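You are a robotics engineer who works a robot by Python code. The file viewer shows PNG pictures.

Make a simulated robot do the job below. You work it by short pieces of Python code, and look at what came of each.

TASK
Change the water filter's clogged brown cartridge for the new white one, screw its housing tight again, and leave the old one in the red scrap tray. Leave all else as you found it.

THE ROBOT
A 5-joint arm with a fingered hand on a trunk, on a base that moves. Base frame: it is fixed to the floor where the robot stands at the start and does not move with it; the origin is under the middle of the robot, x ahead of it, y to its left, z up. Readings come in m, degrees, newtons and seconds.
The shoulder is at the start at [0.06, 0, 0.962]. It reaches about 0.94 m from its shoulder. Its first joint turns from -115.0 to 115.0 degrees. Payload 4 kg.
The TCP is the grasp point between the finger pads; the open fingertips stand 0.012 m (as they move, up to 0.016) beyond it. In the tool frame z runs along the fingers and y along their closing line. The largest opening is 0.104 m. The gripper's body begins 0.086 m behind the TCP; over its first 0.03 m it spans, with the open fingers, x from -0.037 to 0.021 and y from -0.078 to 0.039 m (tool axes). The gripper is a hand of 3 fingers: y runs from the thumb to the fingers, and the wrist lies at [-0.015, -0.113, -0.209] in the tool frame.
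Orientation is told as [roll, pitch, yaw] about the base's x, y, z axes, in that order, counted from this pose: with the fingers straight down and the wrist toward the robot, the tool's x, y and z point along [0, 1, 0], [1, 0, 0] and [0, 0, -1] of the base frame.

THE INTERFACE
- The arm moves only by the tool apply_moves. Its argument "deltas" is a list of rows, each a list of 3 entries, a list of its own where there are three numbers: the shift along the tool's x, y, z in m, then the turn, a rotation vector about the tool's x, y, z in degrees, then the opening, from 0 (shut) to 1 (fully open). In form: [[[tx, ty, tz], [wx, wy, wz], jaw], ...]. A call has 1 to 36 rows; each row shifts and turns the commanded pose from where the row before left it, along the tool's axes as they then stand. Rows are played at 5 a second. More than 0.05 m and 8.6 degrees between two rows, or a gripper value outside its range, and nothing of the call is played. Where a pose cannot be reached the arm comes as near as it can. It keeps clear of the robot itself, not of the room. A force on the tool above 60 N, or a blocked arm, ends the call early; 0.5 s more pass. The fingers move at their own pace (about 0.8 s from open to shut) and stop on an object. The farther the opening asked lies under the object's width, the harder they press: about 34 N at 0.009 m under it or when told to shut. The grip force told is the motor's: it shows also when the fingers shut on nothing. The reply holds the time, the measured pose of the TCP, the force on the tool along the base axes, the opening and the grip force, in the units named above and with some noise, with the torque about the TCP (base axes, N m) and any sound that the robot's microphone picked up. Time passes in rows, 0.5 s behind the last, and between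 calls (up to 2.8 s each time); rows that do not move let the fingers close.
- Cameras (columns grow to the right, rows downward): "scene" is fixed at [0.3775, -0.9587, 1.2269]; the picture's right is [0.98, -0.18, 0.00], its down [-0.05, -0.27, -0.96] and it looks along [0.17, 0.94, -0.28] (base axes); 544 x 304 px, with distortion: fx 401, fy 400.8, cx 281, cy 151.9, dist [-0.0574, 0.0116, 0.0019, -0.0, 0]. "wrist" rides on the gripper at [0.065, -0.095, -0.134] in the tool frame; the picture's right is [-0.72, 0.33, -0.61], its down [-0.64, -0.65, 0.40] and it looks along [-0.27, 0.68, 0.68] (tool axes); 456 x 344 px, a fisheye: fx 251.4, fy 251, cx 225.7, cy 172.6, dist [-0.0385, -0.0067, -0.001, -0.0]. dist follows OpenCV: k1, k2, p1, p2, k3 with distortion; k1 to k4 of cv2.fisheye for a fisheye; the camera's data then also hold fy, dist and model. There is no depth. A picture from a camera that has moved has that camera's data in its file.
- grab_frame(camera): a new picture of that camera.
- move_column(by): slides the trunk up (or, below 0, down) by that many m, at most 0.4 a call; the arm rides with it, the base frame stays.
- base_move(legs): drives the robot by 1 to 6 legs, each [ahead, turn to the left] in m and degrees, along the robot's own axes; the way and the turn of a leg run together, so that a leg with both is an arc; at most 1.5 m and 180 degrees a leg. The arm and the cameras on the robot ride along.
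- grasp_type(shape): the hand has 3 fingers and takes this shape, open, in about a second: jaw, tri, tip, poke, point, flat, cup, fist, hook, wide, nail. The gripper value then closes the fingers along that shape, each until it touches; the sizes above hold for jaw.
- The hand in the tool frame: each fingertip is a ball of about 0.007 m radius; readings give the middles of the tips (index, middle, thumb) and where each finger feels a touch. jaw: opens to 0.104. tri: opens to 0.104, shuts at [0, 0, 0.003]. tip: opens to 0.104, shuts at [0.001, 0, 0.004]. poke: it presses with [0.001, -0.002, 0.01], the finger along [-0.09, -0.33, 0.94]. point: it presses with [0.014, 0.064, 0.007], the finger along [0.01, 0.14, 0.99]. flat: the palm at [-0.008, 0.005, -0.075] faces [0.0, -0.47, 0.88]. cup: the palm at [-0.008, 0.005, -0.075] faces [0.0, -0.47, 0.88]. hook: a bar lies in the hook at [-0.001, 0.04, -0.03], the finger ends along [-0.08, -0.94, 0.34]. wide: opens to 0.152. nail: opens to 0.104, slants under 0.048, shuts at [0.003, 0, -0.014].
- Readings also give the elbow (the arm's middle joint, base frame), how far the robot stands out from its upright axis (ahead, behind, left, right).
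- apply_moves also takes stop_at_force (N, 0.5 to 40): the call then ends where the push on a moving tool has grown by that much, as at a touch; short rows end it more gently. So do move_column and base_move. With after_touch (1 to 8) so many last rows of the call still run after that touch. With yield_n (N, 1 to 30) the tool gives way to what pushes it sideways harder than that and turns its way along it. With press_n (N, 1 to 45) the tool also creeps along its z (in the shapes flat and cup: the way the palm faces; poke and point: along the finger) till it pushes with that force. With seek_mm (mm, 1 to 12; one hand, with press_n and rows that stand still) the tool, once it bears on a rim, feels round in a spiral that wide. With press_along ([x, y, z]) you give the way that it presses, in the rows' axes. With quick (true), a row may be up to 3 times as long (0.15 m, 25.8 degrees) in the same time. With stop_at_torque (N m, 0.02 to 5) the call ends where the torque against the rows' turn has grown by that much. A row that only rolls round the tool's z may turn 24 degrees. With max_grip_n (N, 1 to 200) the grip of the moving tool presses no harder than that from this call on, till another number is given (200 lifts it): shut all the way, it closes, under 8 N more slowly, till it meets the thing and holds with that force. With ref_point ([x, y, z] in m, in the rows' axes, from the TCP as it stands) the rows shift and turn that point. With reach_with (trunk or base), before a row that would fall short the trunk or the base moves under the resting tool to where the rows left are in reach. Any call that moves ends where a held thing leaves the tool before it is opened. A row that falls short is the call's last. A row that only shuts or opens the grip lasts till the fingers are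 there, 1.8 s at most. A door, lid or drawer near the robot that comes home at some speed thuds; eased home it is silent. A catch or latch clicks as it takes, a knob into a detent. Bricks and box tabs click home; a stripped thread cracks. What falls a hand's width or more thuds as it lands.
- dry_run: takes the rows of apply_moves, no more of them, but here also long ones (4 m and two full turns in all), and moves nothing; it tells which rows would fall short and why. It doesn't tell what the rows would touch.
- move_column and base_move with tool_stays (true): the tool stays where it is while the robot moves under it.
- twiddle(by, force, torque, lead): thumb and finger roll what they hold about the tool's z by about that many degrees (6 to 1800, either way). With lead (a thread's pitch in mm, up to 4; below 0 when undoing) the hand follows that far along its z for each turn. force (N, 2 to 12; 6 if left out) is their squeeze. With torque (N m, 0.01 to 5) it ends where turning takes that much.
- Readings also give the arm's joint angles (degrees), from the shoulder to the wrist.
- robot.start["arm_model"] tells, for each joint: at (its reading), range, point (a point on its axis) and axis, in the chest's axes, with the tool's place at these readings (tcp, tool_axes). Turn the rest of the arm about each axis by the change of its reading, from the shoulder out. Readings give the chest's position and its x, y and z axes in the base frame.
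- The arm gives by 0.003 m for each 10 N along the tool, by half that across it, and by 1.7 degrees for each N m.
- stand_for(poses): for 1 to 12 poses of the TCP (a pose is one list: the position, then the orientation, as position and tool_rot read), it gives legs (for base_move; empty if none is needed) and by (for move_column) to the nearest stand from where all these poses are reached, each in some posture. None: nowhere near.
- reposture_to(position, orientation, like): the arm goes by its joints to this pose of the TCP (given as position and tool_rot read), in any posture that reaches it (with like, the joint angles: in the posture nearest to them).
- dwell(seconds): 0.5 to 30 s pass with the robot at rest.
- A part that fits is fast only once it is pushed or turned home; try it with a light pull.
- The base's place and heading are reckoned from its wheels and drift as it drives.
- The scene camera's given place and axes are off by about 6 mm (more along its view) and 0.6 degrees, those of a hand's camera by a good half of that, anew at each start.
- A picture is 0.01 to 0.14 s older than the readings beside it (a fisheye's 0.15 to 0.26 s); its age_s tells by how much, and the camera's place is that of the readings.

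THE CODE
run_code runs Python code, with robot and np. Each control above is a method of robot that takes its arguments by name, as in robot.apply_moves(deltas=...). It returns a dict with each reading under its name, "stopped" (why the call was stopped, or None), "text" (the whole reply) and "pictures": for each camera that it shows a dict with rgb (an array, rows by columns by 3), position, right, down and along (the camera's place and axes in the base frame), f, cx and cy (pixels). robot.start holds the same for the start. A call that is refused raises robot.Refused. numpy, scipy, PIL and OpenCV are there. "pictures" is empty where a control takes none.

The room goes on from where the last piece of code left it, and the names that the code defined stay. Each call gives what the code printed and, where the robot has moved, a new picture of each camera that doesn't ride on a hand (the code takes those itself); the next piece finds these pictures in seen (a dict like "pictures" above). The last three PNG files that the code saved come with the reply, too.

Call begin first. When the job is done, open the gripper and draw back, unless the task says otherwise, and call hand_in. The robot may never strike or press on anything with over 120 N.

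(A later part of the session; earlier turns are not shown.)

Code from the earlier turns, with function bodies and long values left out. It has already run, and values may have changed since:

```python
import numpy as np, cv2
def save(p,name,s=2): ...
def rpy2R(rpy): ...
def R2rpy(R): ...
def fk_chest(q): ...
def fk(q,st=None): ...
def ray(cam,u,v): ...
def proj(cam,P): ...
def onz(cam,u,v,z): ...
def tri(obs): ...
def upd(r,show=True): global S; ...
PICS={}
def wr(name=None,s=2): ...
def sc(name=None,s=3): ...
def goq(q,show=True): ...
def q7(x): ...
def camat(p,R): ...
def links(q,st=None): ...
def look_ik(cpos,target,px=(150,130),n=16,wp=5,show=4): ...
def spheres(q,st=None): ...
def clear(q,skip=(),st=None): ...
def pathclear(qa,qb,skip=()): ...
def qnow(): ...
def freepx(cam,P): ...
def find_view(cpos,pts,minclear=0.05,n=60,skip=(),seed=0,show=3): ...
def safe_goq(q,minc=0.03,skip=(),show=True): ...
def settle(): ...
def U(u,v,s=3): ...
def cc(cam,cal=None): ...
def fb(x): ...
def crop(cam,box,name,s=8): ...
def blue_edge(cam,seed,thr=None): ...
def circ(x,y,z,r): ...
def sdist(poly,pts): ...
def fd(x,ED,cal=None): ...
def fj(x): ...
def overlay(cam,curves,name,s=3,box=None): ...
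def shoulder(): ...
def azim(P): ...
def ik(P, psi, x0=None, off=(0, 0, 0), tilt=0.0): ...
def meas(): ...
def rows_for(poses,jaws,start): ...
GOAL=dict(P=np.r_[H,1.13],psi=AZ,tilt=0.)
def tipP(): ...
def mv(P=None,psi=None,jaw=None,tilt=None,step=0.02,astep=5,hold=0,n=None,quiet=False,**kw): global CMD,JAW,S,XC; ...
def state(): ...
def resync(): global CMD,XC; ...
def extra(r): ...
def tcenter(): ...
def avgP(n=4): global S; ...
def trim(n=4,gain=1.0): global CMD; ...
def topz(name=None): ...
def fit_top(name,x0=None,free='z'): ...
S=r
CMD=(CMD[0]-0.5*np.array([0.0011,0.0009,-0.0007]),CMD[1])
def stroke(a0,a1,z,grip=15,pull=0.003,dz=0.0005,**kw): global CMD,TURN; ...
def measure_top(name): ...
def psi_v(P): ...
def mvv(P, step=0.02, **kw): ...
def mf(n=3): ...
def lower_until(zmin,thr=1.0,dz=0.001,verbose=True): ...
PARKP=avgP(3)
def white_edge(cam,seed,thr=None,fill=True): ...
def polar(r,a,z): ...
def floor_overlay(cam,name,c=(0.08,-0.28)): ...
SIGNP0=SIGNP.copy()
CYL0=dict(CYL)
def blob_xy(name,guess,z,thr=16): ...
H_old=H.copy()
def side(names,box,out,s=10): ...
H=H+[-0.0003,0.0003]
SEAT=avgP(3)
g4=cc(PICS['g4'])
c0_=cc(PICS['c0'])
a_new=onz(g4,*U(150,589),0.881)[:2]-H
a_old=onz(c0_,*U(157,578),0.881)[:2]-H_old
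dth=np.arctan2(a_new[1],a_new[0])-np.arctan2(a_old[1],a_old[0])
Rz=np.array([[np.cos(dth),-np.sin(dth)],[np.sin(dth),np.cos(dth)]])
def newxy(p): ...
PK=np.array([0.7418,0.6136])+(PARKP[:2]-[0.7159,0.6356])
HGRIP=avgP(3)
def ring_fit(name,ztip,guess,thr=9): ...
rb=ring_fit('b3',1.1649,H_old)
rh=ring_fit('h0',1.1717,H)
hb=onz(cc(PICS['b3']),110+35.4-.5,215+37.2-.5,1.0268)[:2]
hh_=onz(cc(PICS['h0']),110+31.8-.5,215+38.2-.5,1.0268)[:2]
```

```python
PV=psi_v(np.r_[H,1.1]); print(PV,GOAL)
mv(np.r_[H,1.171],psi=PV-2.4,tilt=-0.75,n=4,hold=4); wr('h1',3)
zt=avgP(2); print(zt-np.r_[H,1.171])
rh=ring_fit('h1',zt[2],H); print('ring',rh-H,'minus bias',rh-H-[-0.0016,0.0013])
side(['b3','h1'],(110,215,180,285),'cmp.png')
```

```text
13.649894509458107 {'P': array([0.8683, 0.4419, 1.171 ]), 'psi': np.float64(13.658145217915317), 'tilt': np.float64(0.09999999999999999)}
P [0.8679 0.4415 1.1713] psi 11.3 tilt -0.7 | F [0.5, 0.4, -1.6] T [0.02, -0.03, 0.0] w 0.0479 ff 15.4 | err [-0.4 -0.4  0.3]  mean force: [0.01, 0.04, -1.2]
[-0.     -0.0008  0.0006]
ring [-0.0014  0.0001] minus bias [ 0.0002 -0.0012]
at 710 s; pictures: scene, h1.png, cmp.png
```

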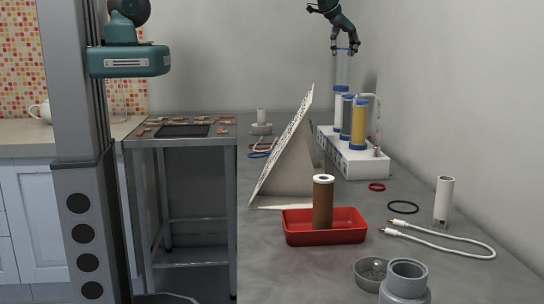

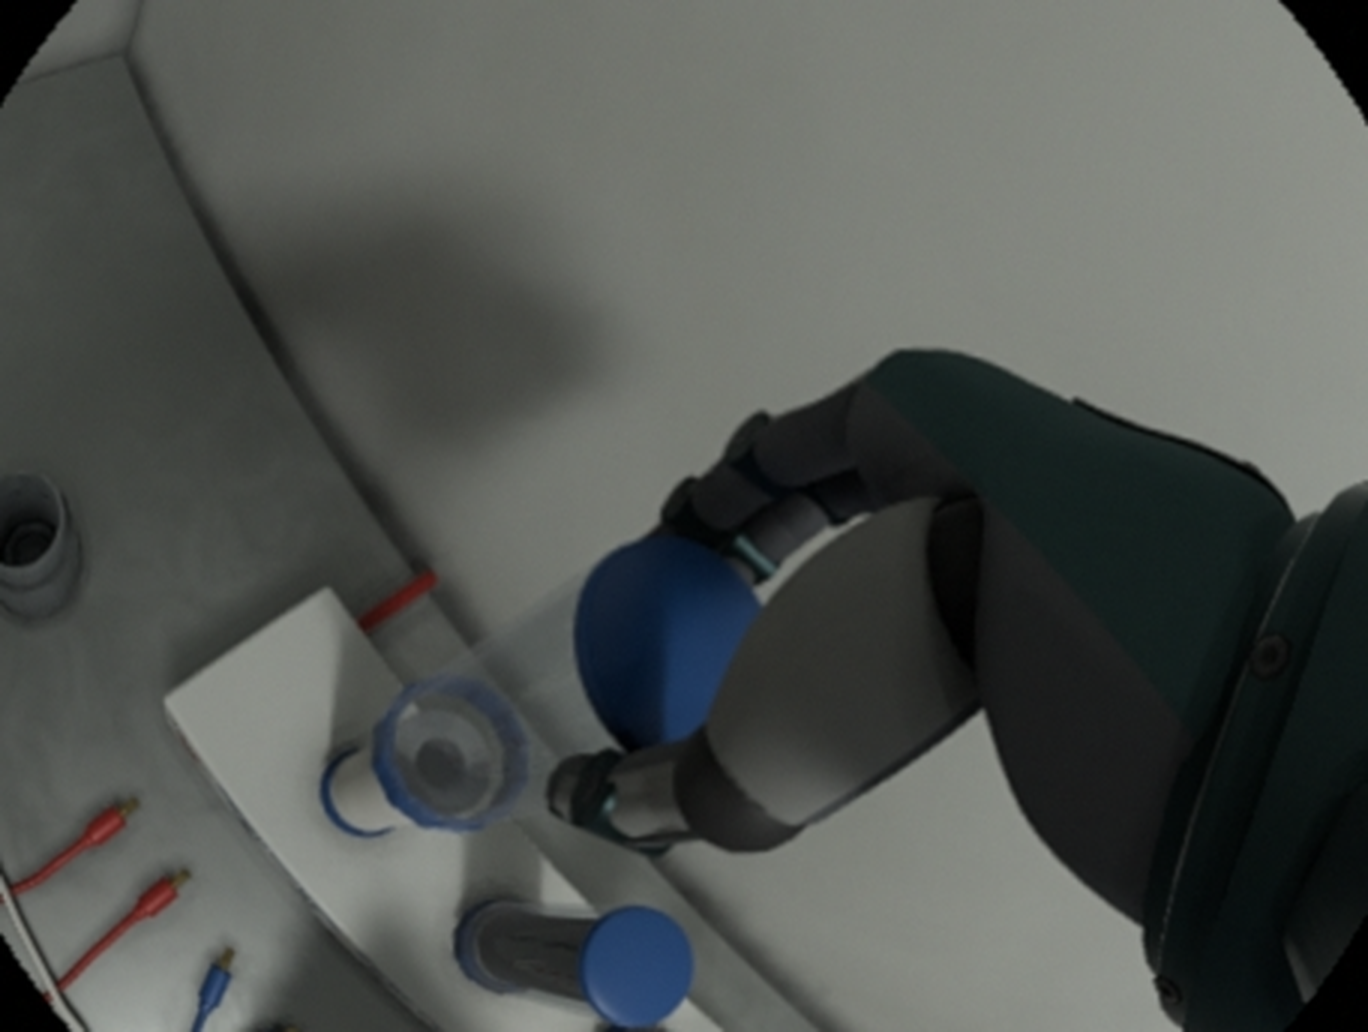

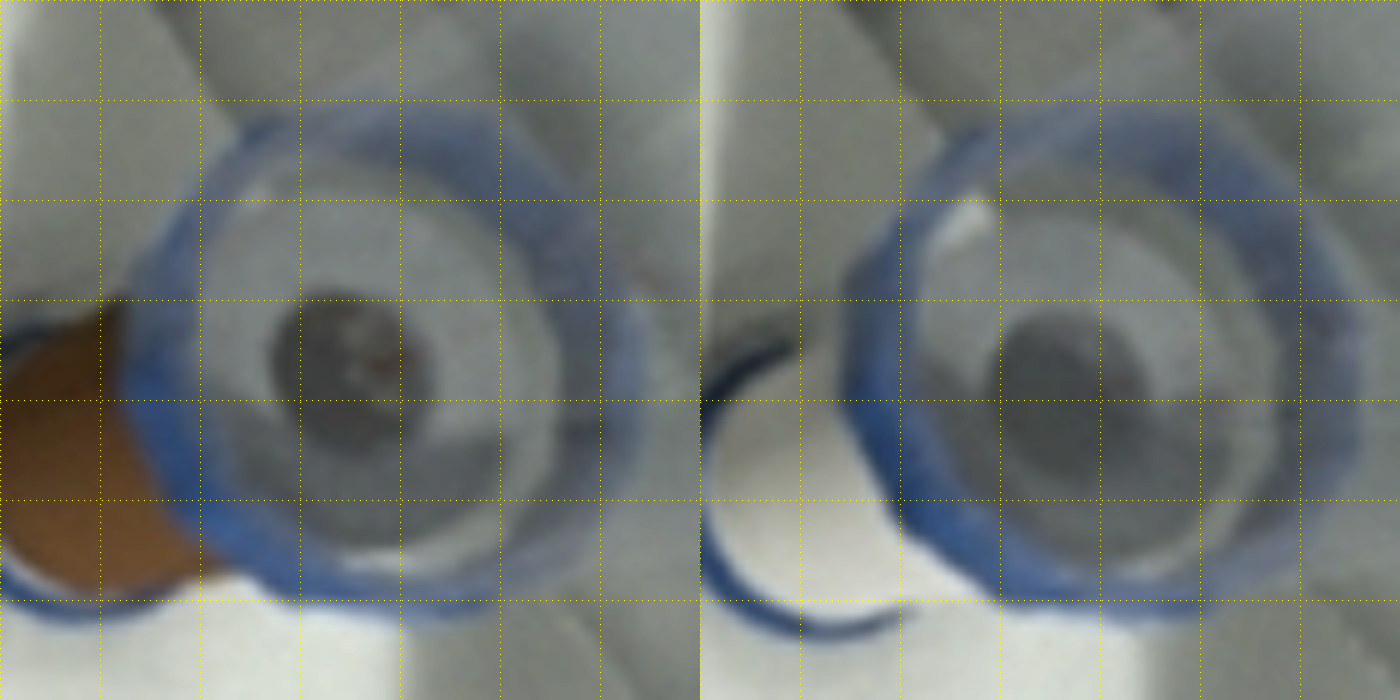

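```python
hh_=onz(cc(PICS['h1']),110+36.8-.5,215+39.6-.5,1.0268)[:2]; print('hole',hh_-H,'ring-hole',rh-hh_)
dd=np.clip(-(rh-hh_)*0.6,-0.0012,0.0012); print(dd)
mv(np.r_[H+dd,1.171],hold=2)
hit=lower_until(1.1545,thr=0.3,dz=0.0015); wr('h2',3); print(hit)
```

```text
hole [-0.0025 -0.0005] ring-hole [0.001  0.0007]
[-0.0006 -0.0004]
P [0.8681 0.4436 1.1709] psi 11.3 tilt -0.7 | F [0.4, 1.0, -1.8] T [-0.03, -0.02, 0.01] w 0.0479 ff 14.6 | err [ 0.5  2.1 -0.1]  mean force: [0.02, -0.72, -1.01]
1.1695 [0.8685 0.4413 1.1702] [ 0.11 -0.15 -1.03] [-0.03, 0.0, 0.0]
1.168 [0.8684 0.4414 1.1676] [-0.24 -0.13 -1.33] [-0.02, -0.01, 0.0]
1.1665 [0.8672 0.4407 1.1657] [-0.2  -0.19 -0.93] [-0.02, 0.0, -0.02]
1.165 [0.8675 0.4419 1.1654] [-0.29  0.06 -1.16] [-0.02, 0.0, -0.01]
1.1635 [0.8687 0.4418 1.1657] [-0.01 -0.31 -1.28] [0.0, -0.03, -0.01]
1.162 [0.8681 0.4416 1.1634] [-0.22  0.12 -0.85] [0.0, -0.01, -0.01]
1.1605 [0.868  0.4412 1.1621] [ 0.42 -0.32 -1.03] [0.03, -0.01, -0.01]
1.159 [0.8668 0.4414 1.1597] [-0.34  0.33 -1.09] [-0.01, 0.0, -0.02]
1.1575 [0.8664 0.4413 1.1576] [ 0.25 -0.09 -1.15] [-0.02, -0.02, 0.03]
1.156 [0.8674 0.4418 1.1559] [-0.53  0.04 -1.11] [-0.04, 0.01, 0.05]
1.1545 [0.8666 0.4416 1.1551] [ 0.36  0.16 -1.  ] [-0.02, -0.02, -0.01]
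False
at 720 s; pictures: scene, h2.png
```

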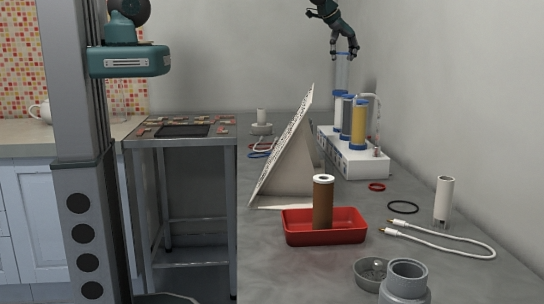

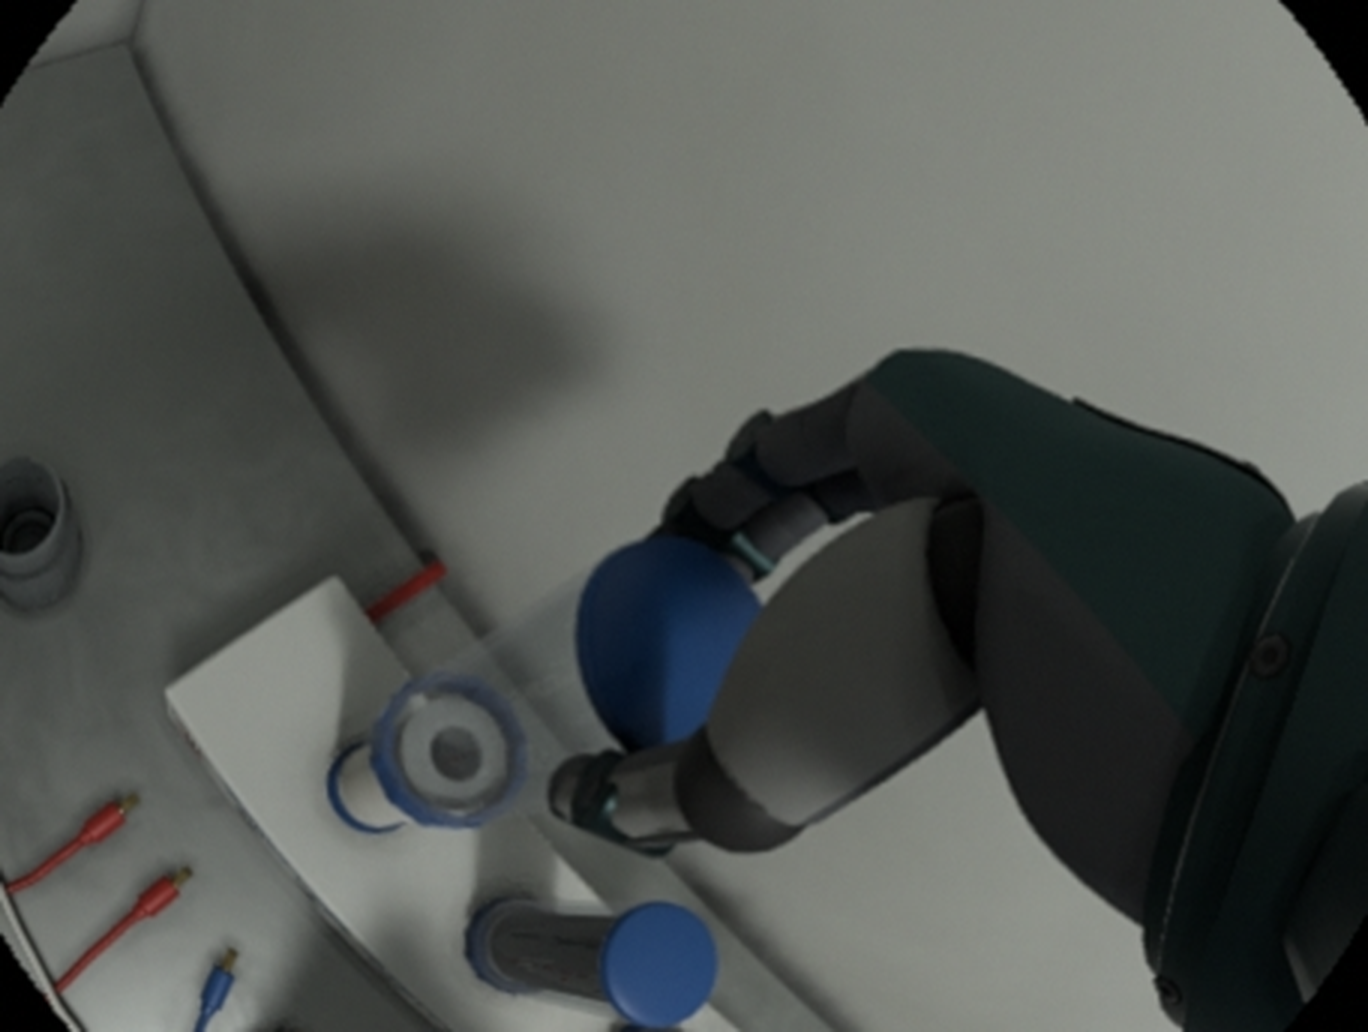

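```python
for z in (1.12,1.08,1.045):
    r=mv(np.r_[H,z],step=0.004,hold=3,stop_at_force=2)
    if r['stopped']: break
    zt=avgP(2); n='h_%d'%(z*1000); wr(n,3); rr=ring_fit(n,zt[2],H); print('   tips',(zt[:2]-H).round(4),'ring',(rr-H).round(4))
print('ref b2,b1',ring_fit('b2',1.1103,H_old)-H_old,ring_fit('b1',1.0594,H_old)-H_old)
```

```text
P [0.8681 0.4413 1.1205] psi 11.3 tilt -0.8 | F [0.5, 0.1, -1.4] T [0.02, -0.01, -0.02] w 0.0484 ff 15.3 | err [-0.2 -0.6  0.5]  mean force: [-0.22, -0.17, -0.82]
   tips [-0.0002 -0.0006] ring [-0.003   0.0044]
P [0.8681 0.4406 1.0808] psi 11.3 tilt -0.7 | F [0.3, -0.5, -0.2] T [0.0, 0.0, 0.02] w 0.0475 ff 15.3 | err [-0.2 -1.3  0.8]  mean force: [-0.18, -0.1, -1.24]
   tips [-0.0002 -0.0013] ring [-0.003   0.0034]
P [0.8684 0.441  1.046 ] psi 11.4 tilt -0.7 | F [-0.3, -0.3, -1.0] T [-0.03, 0.0, -0.02] w 0.0478 ff 15.0 | err [ 0.1 -0.9  1. ]  mean force: [-0.07, -0.02, -1.04]
   tips [ 0.0002 -0.0009] ring [-0.0027  0.0048]
ref b2,b1 [0.0003 0.0001] [-0.0005  0.0003]
at 731 s; pictures: scene, h_1120.png, h_1080.png, h_1045.png
```

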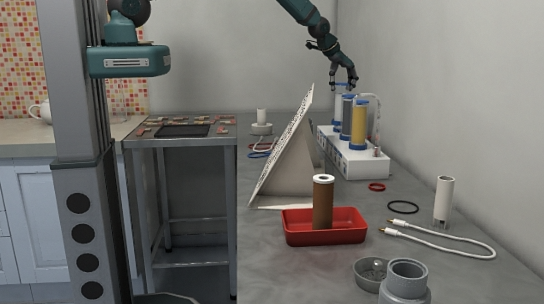

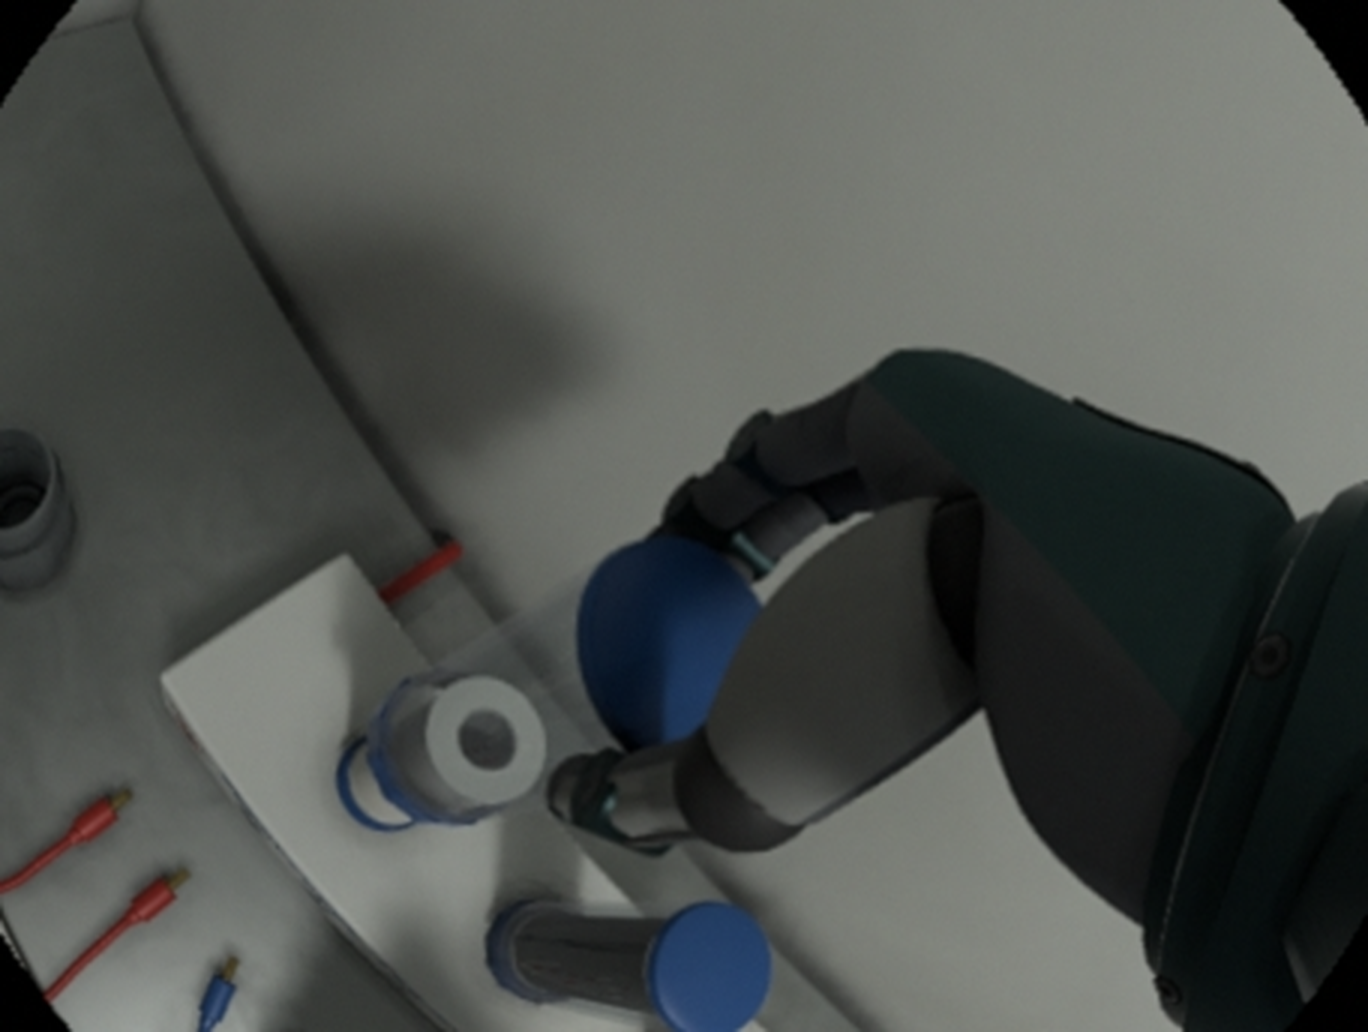

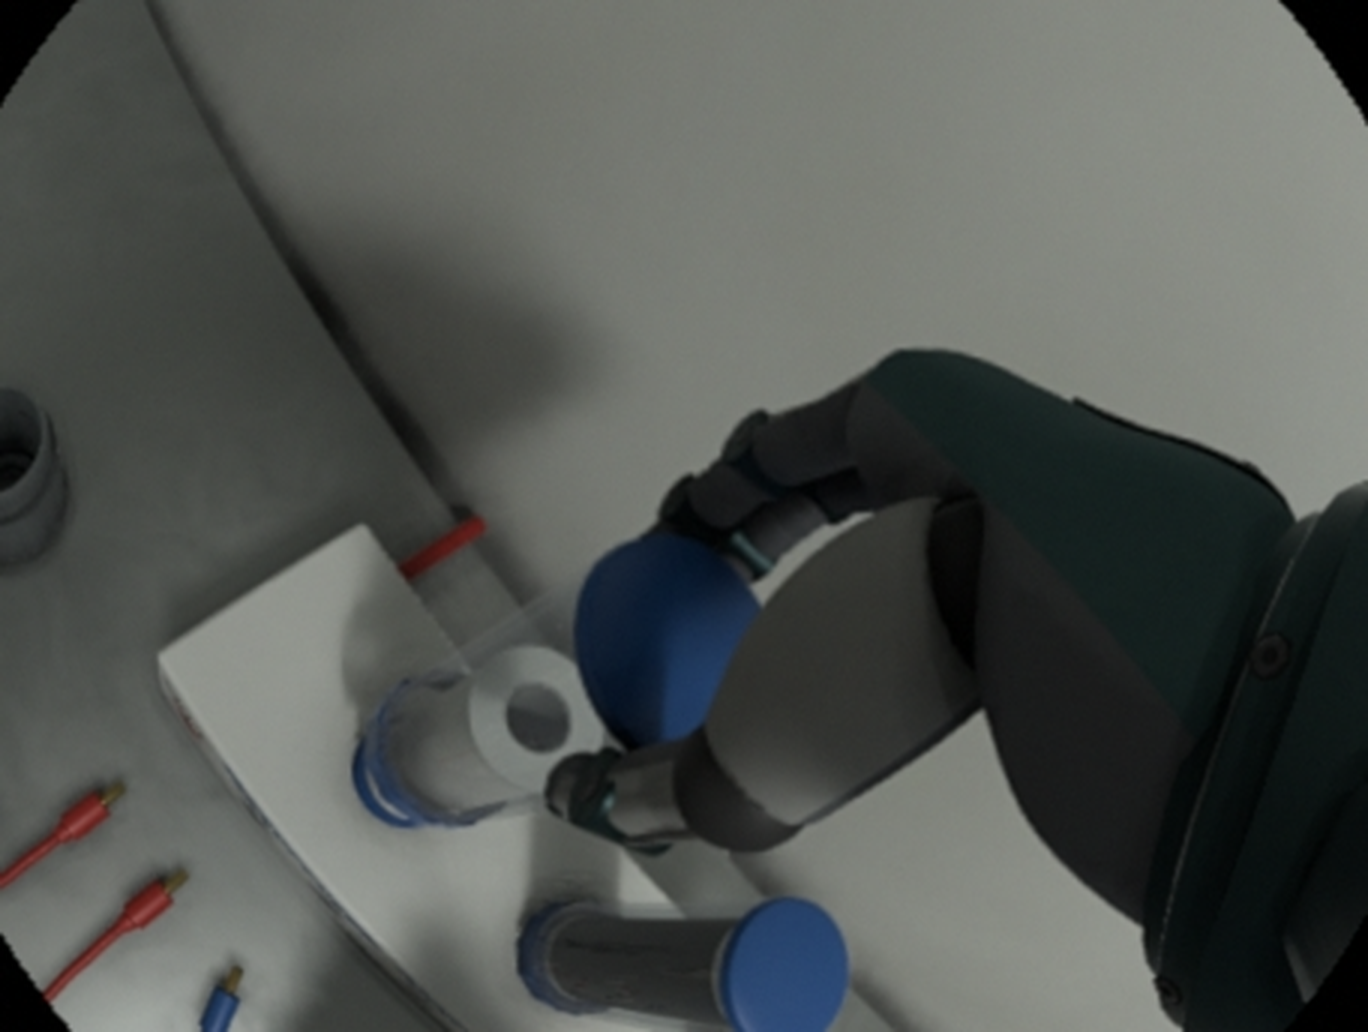

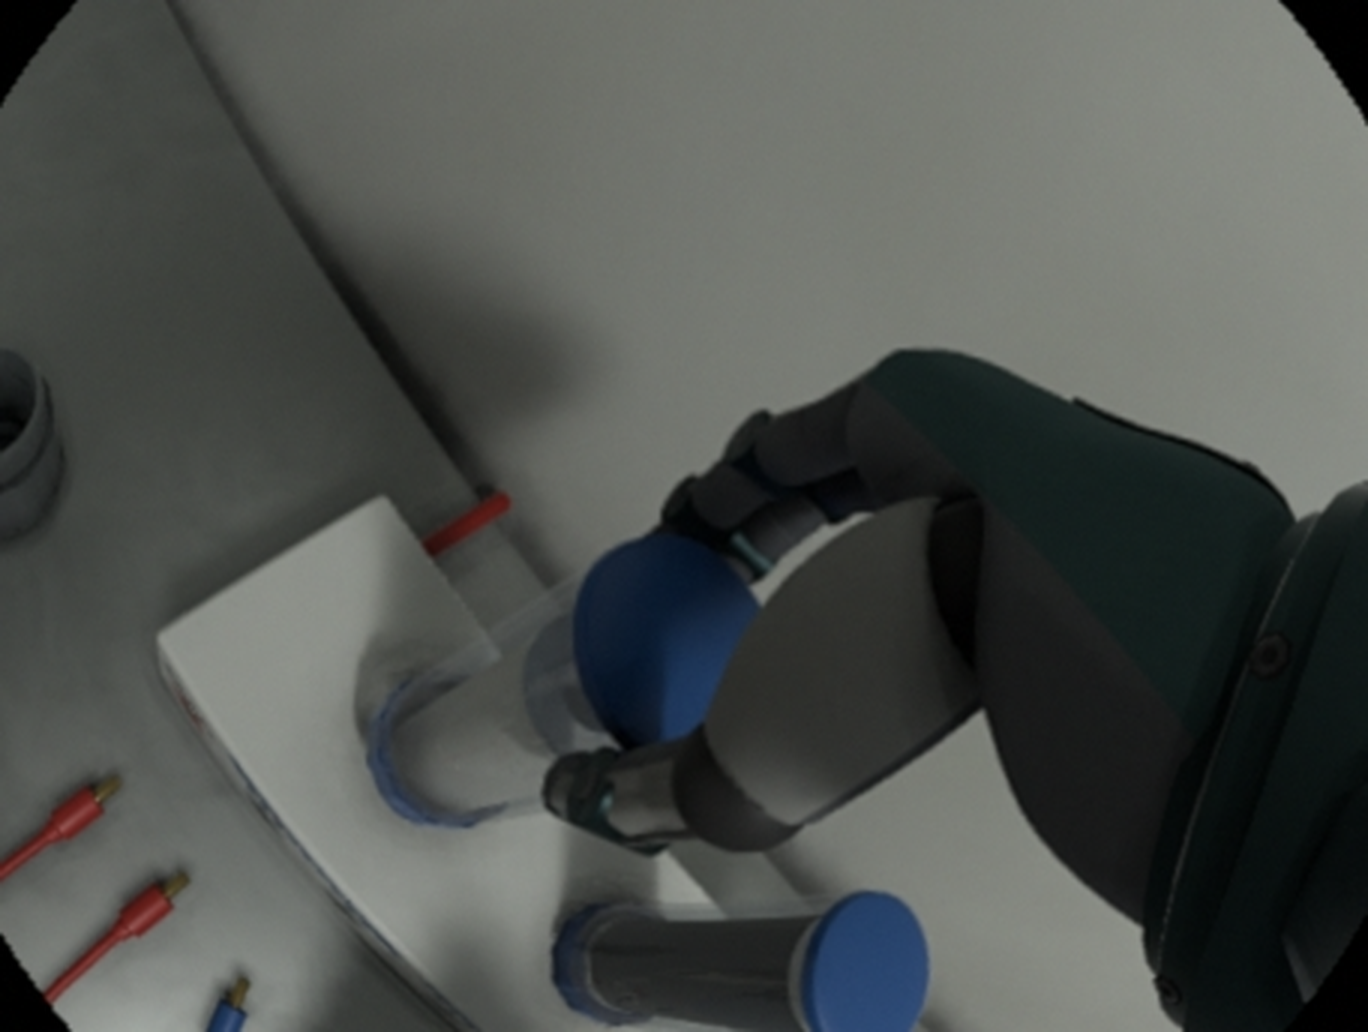

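```python
mv(np.r_[H,1.045],psi=PV-0.5,tilt=-0.2,n=4,hold=4); zt=avgP(2); wr('h3',3); rr=ring_fit('h3',zt[2],H); print('   tips',(zt[:2]-H).round(4),'ring',(rr-H).round(4))
side(['b1','h3'],(110,215,180,285),'cmp.png')
```

```text
P [0.8697 0.4422 1.0456] psi 13.2 tilt -0.4 | F [0.3, -0.2, -1.0] T [-0.02, -0.04, 0.0] w 0.0478 ff 15.0 | err [1.4 0.3 0.6]  mean force: [-0.05, -0.2, -1.09]
   tips [0.0014 0.0003] ring [-0.0003  0.0016]
at 734 s; pictures: scene, h3.png, cmp.png
```

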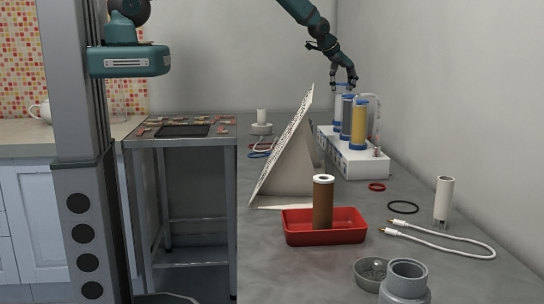

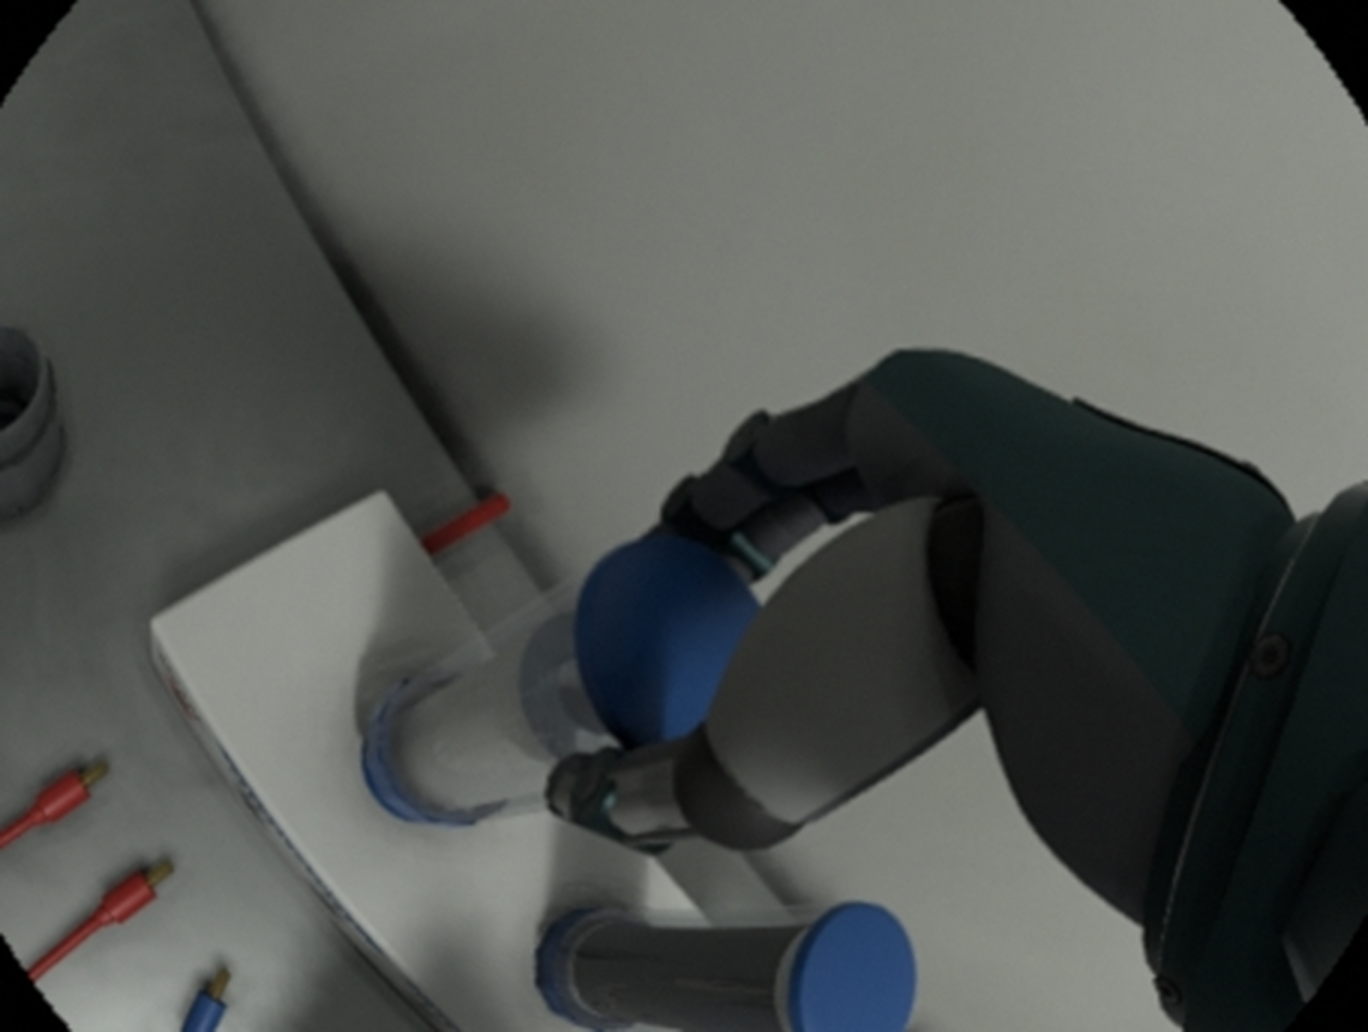

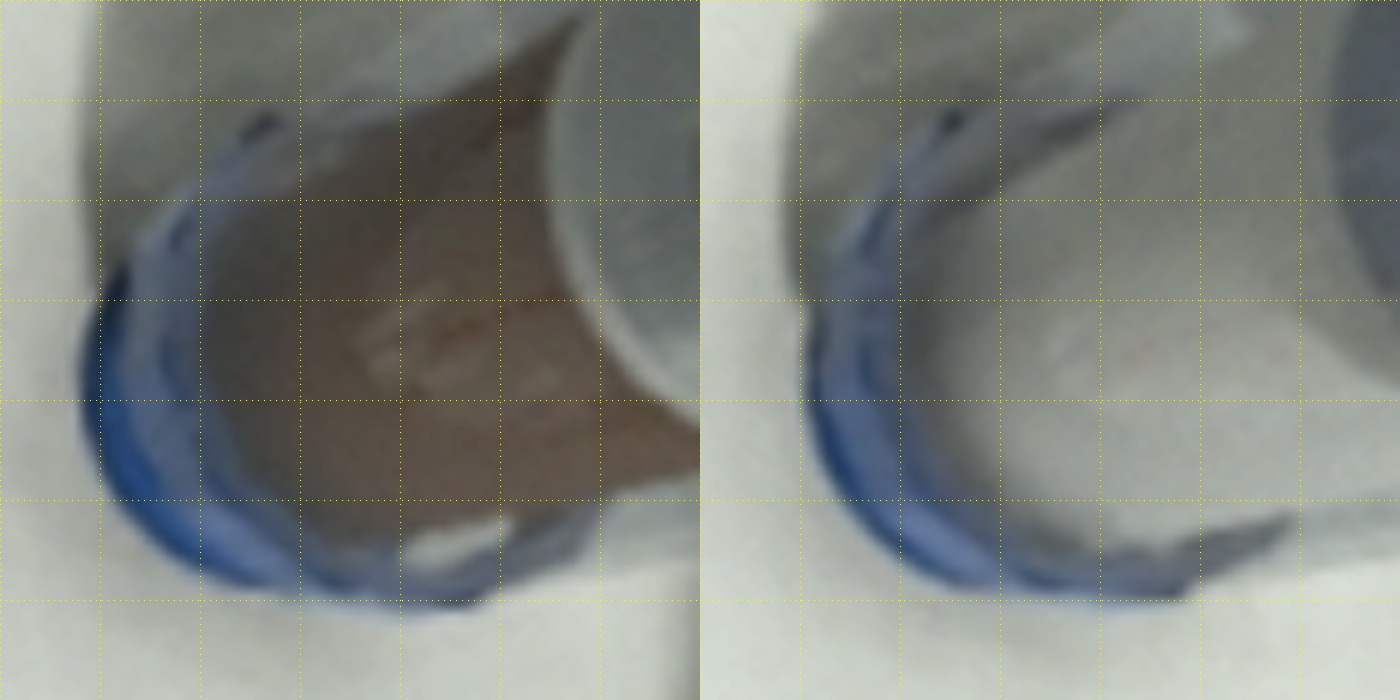

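```python
print(trim(gain=0.6)); mv(psi=PV-0.2,tilt=-0.1,hold=1)
hit=lower_until(1.024,thr=1.0,dz=0.0012); wr('h4',3); print(hit)
zt=avgP(2); rr=ring_fit('h4',zt[2],H); print('   tips',zt,(zt[:2]-H).round(4),'ring',(rr-H).round(4))
side(['a16','h4'],(110,215,180,285),'cmp.png')
```

```text
[1.4 0.3 0.6]
P [0.8691 0.4415 1.0442] psi 13.7 tilt 0.0 | F [0.6, 0.4, -0.8] T [0.03, -0.03, 0.01] w 0.0478 ff 14.6 | err [ 0.8 -0.4 -0.8] 
1.0438 [0.8689 0.4418 1.0443] [-0.07  0.28 -1.05] [0.03, 0.01, -0.01]
1.0426 [0.8702 0.4418 1.0427] [-0.26 -0.12 -0.93] [-0.03, -0.01, -0.01]
1.0414 [0.8696 0.4424 1.0428] [ 0.04  0.25 -0.98] [0.03, -0.01, -0.01]
1.0402 [0.8685 0.442  1.0401] [ 0.16  0.07 -1.05] [-0.01, 0.01, 0.0]
1.039 [0.8698 0.4416 1.0395] [-0.01  0.05 -1.05] [0.0, -0.03, 0.01]
1.0378 [0.8681 0.4419 1.0383] [-0.12 -0.01 -0.8 ] [0.02, 0.0, 0.0]
1.0366 [0.8674 0.4424 1.0374] [ 0.24  0.11 -0.83] [0.01, 0.01, 0.02]
1.0354 [0.8678 0.4427 1.0345] [ 0.09  0.31 -1.27] [-0.01, 0.02, 0.0]
1.0342 [0.8685 0.4423 1.0341] [ 0.02 -0.03 -0.83] [0.0, -0.02, 0.01]
1.033 [0.8686 0.4425 1.0336] [-0.03  0.15 -1.01] [-0.02, -0.01, 0.0]
1.0318 [0.8689 0.4411 1.0314] [ 0.21  0.07 -1.31] [0.0, 0.01, 0.01]
1.0306 [0.8697 0.442  1.0298] [-0.29 -0.22 -0.87] [0.02, 0.04, 0.0]
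1.0294 [0.8697 0.4422 1.0294] [-0.1   0.32 -1.12] [0.0, 0.06, -0.01]
1.0282 [0.8684 0.4413 1.0267] [-1.84  1.69 -1.98] [0.02, 0.01, -0.02]
1.027 [0.8683 0.4411 1.0266] [-2.7   3.61 -0.15] [0.02, 0.01, -0.05]
1.0258 [0.8683 0.4411 1.0264] [-1.45  3.11  1.02] [0.03, -0.01, -0.05]
True
   tips [0.8683 0.4411 1.0265] [ 0.     -0.0008] ring [-0.     -0.0001]
at 752 s; pictures: scene, h4.png, cmp.png
```

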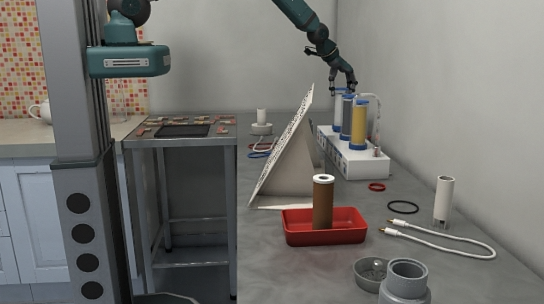

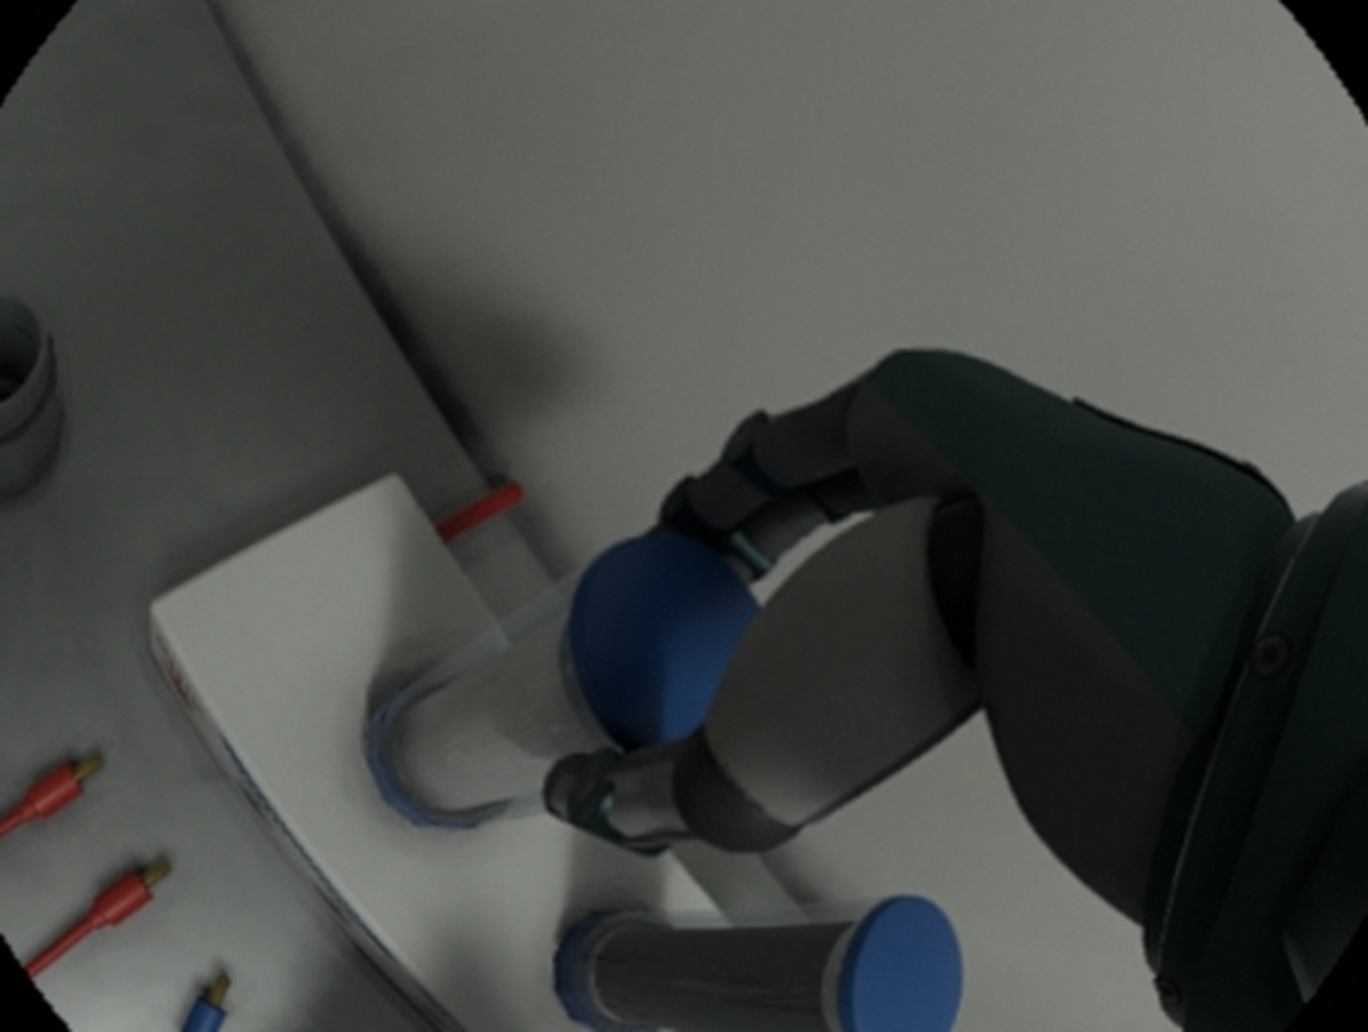

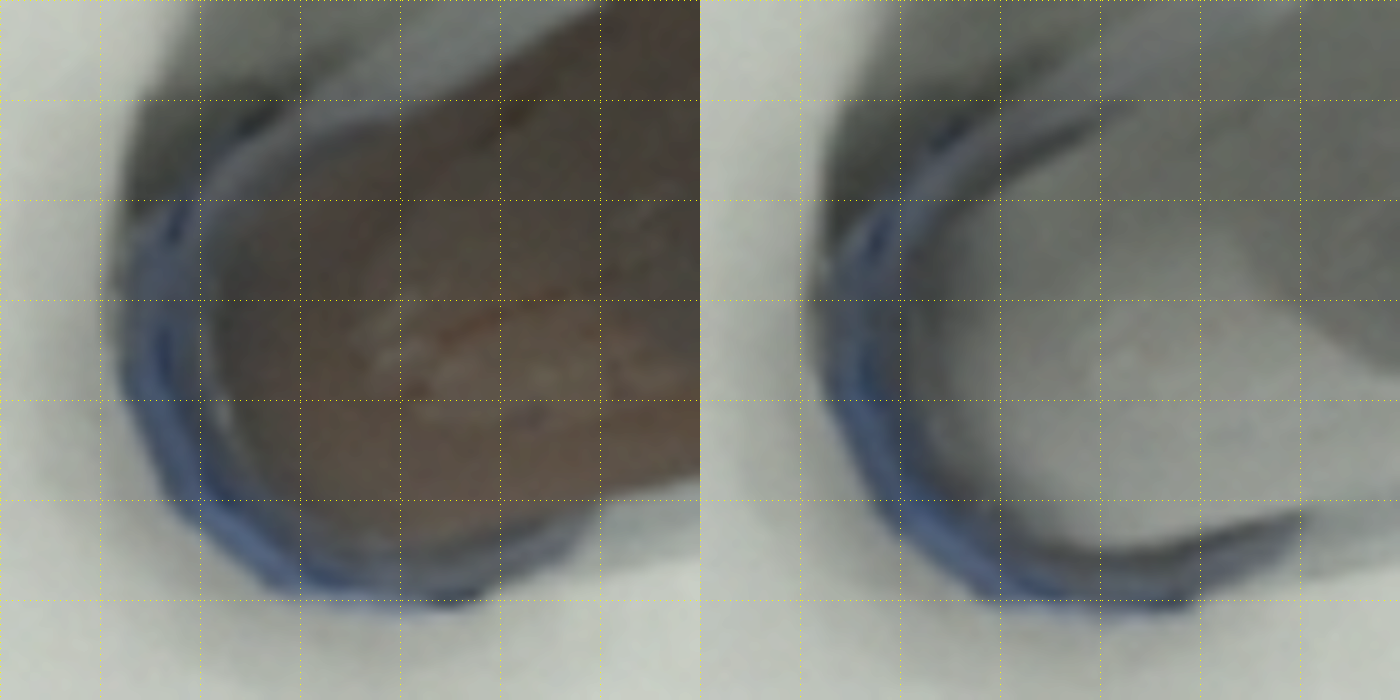

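```python
AZ=azim(H); print(AZ,PV)
TURN=0
for dpsi in (-4,-8,-12,-16,-20):
    mv(psi=PV+dpsi,hold=2)
    if abs(S['torque'][2])>0.25: break
TURN=dpsi
mv(GOAL['P']+[0,0,0.004],hold=3); mv(GOAL['P']-[0,0,0.0035],hold=2)
wr('h5',3)
```

```text
14.830167148531734 13.649894509458107
P [0.8684 0.4416 1.0264] psi 10.0 tilt -0.1 | F [-2.8, 3.2, 0.2] T [-0.04, -0.02, 0.02] w 0.0481 ff 15.6 | err [ 0.1 -0.3  0.6]  mean force: [-1.93, 3.4, 1.36]
P [0.869  0.4425 1.0271] psi 5.9 tilt 0.0 | F [-2.2, 1.3, 2.1] T [-0.06, 0.04, 0.01] w 0.0484 ff 15.0 | err [0.7 0.6 1.3]  mean force: [-1.59, 2.55, 1.69]
P [0.8687 0.4421 1.027 ] psi 1.9 tilt 0.1 | F [-0.2, 3.8, 1.0] T [-0.08, 0.07, 0.05] w 0.0484 ff 14.9 | err [0.4 0.3 1.2]  mean force: [0.16, 2.61, 1.75]
P [0.8681 0.4414 1.0269] psi -2.0 tilt -0.1 | F [0.2, 3.6, 1.3] T [-0.08, 0.06, 0.05] w 0.0484 ff 14.7 | err [-0.2 -0.4  1.1]  mean force: [-0.2, 3.6, 1.83]
P [0.8681 0.4412 1.0269] psi -6.3 tilt 0.1 | F [0.3, 3.2, 0.9] T [-0.14, 0.09, 0.02] w 0.0486 ff 15.4 | err [-0.2 -0.6  1.1]  mean force: [0.42, 2.95, 1.53]
P [0.8664 0.4424 1.0285] psi -6.2 tilt -0.1 | F [-0.1, 3.4, -4.0] T [-0.12, 0.0, 0.03] w 0.0482 ff 14.9 | err [-1.9  0.6 -1.3]  mean force: [-0.13, 3.67, -3.51]
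P [0.8665 0.4424 1.028 ] psi -6.3 tilt -0.1 | F [-1.1, 2.6, 1.3] T [-0.08, 0.06, 0.04] w 0.0482 ff 15.3 | err [-1.8  0.6  1.7]  mean force: [-0.73, 3.55, 1.46]
at 757 s; pictures: scene, h5.png
```

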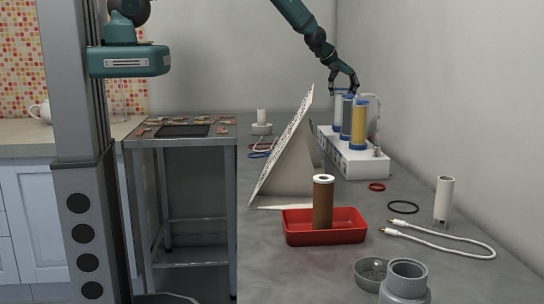

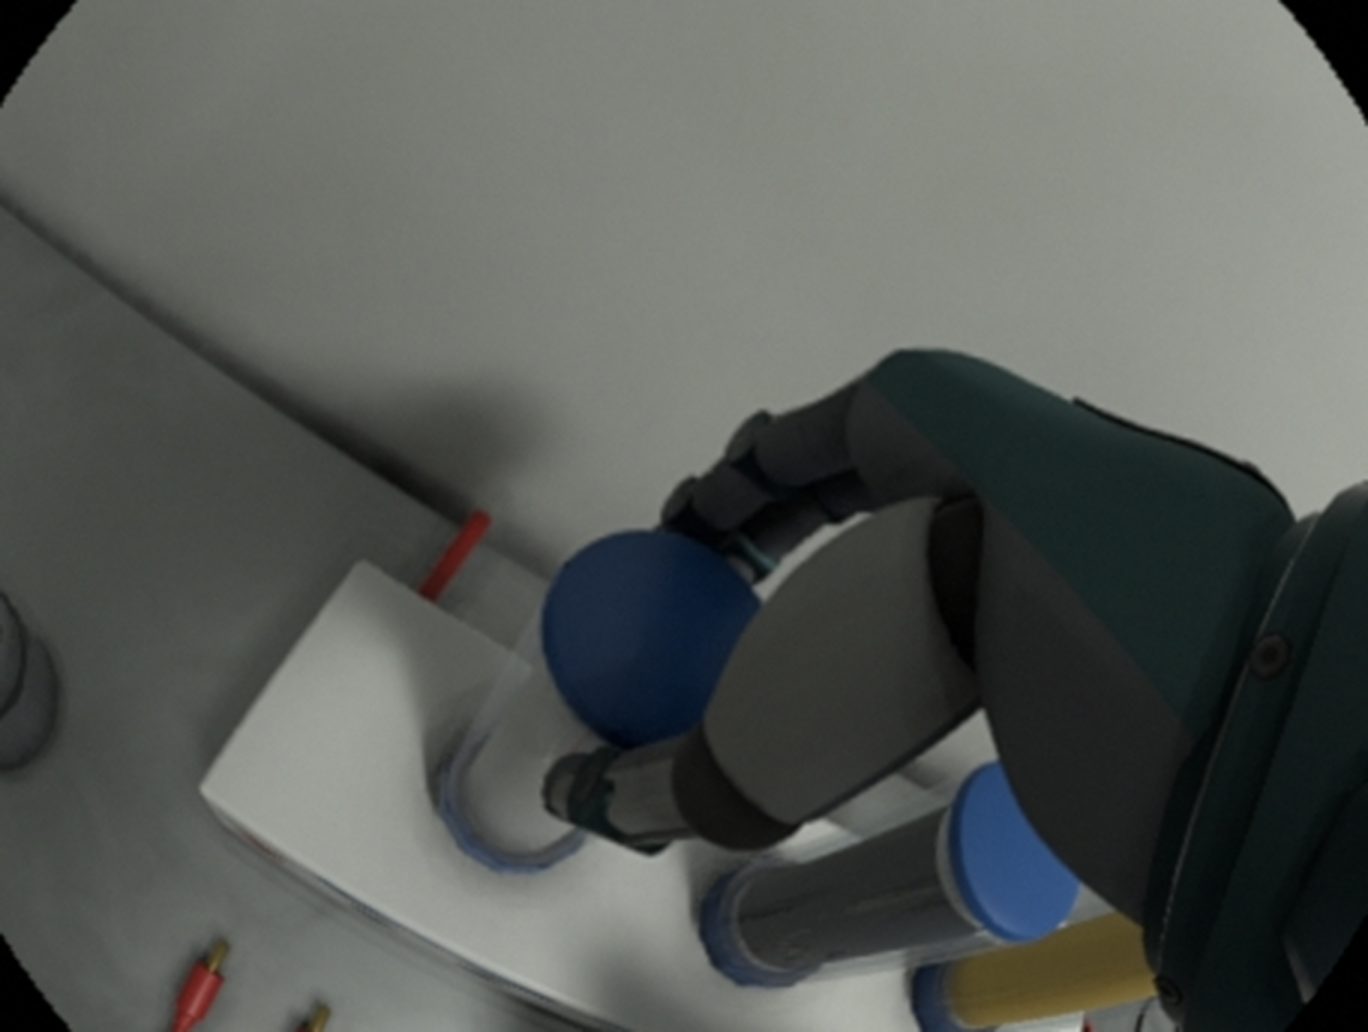

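```python
H=H+[-0.0002,0.0006]
mv(jaw=0.75,hold=2,quiet=True); mv(np.r_[H,1.028],psi=PV,tilt=0,quiet=True); mv(np.r_[H,1.072],jaw=0.85,hold=3); wr('i0',3)
print(fit_top('i0',free='all'),'(loose before: 1.0481, tight: 1.0387)')
mv(np.r_[H,1.10],quiet=True)
upd(robot.grasp_type(shape='tip'),False); JAW=1.0
mv(np.r_[H,1.072],jaw=0.8,hold=1); print(trim(gain=0.8)); mv(hold=1)
mv(np.r_[H,1.030],step=0.005,stop_at_force=5); print(trim(gain=0.6))
def cw(a0=22,a1=-22,grip=10,lim=0.15):
    global TURN,CMD
    z=1.0305+TURN/360*0.003
    mv(jaw=0.72,hold=1,quiet=True)
    mv(np.r_[H,z],psi=AZ+a0,astep=5.6,quiet=True)
    e=avgP(2)-GOAL['P']; CMD=(CMD[0]+0.6*e,CMD[1])
    mv(jaw=0,hold=2,max_grip_n=grip,quiet=True); p0=GOAL['psi']
    r=mv(np.r_[H[0],H[1]+0.0003,z-0.0006],psi=AZ+a1,astep=3,hold=2,stop_at_torque=lim)
    TURN+=GOAL['psi']-p0; print('   TURN',round(TURN))
    return r['stopped'] or S['torque'][2]>lim
for i in range(6):
    if cw(): break
wr('i1',3)
```

```text
P [0.8674 0.4421 1.073 ] psi 13.8 tilt 0.3 | F [0.1, 0.8, 0.7] T [-0.02, 0.01, 0.03] w 0.0886 ff 0.1 | err [-0.7 -0.4  1. ]  mean force: [-0.16, -0.45, 0.35]
(array([0.8649, 0.4436, 1.0488]), 0.17) (loose before: 1.0481, tight: 1.0387)
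P [0.8682 0.4421 1.0728] psi 13.8 tilt 0.2 | F [-0.3, -0.7, 0.0] T [0.02, -0.03, -0.04] w 0.0896 ff 0.1 | err [ 0.1 -0.4  0.8] 
[ 0.1 -0.5  0.8]
P [0.8685 0.442  1.0721] psi 13.8 tilt 0.2 | F [0.4, -0.4, 0.8] T [-0.01, 0.03, 0.0] w 0.0832 ff 0.1 | err [ 0.4 -0.5  0.1] 
P [0.8678 0.4422 1.0291] psi 13.8 tilt 0.2 | F [0.3, -0.2, 0.1] T [-0.04, 0.03, 0.02] w 0.0832 ff 0.1 | err [-0.3 -0.3 -0.9] 
[-0.3 -0.3 -0.8]
P [0.8698 0.4433 1.0292] psi -7.0 tilt -0.1 | F [-0.5, -2.4, 0.3] T [-0.02, 0.02, 0.03] w 0.0499 ff 9.8 | err [ 1.7  0.5 -0.5]  mean force: [0.18, -2.39, 0.07]
   TURN -64
P [0.8676 0.4432 1.0301] psi -7.1 tilt -0.1 | F [2.1, -2.4, 0.3] T [-0.06, -0.01, 0.01] w 0.0490 ff 10.1 | err [-0.5  0.4  0.8]  mean force: [1.27, -2.08, 0.0]
   TURN -108
P [0.868  0.4423 1.0299] psi -7.1 tilt -0.1 | F [-0.6, -1.9, 0.7] T [-0.1, -0.1, 0.0] w 0.0497 ff 10.2 | err [-0.1 -0.5  0.9]  mean force: [-0.39, -1.98, -0.09]
   TURN -152
P [0.8687 0.442  1.0284] psi -6.9 tilt 0.2 | F [-0.8, -0.8, 0.1] T [-0.04, 0.04, 0.02] w 0.0496 ff 9.6 | err [ 0.6 -0.8 -0.2]  mean force: [1.22, -1.82, -0.4]
   TURN -196
P [0.8698 0.4427 1.0291] psi -6.8 tilt 0.1 | F [0.7, -2.6, 0.1] T [-0.05, 0.02, 0.04] w 0.0492 ff 9.6 | err [ 1.7 -0.1  0.9]  mean force: [0.34, -2.13, 0.08]
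   TURN -240
P [0.8668 0.4437 1.0283] psi -6.8 tilt 0.1 | F [1.2, -0.6, 0.2] T [-0.06, 0.01, 0.05] w 0.0504 ff 10.1 | err [-1.3  0.9  0.4]  mean force: [0.39, -0.7, 0.15]
   TURN -284
at 829 s; pictures: scene, i0.png, i1.png
```

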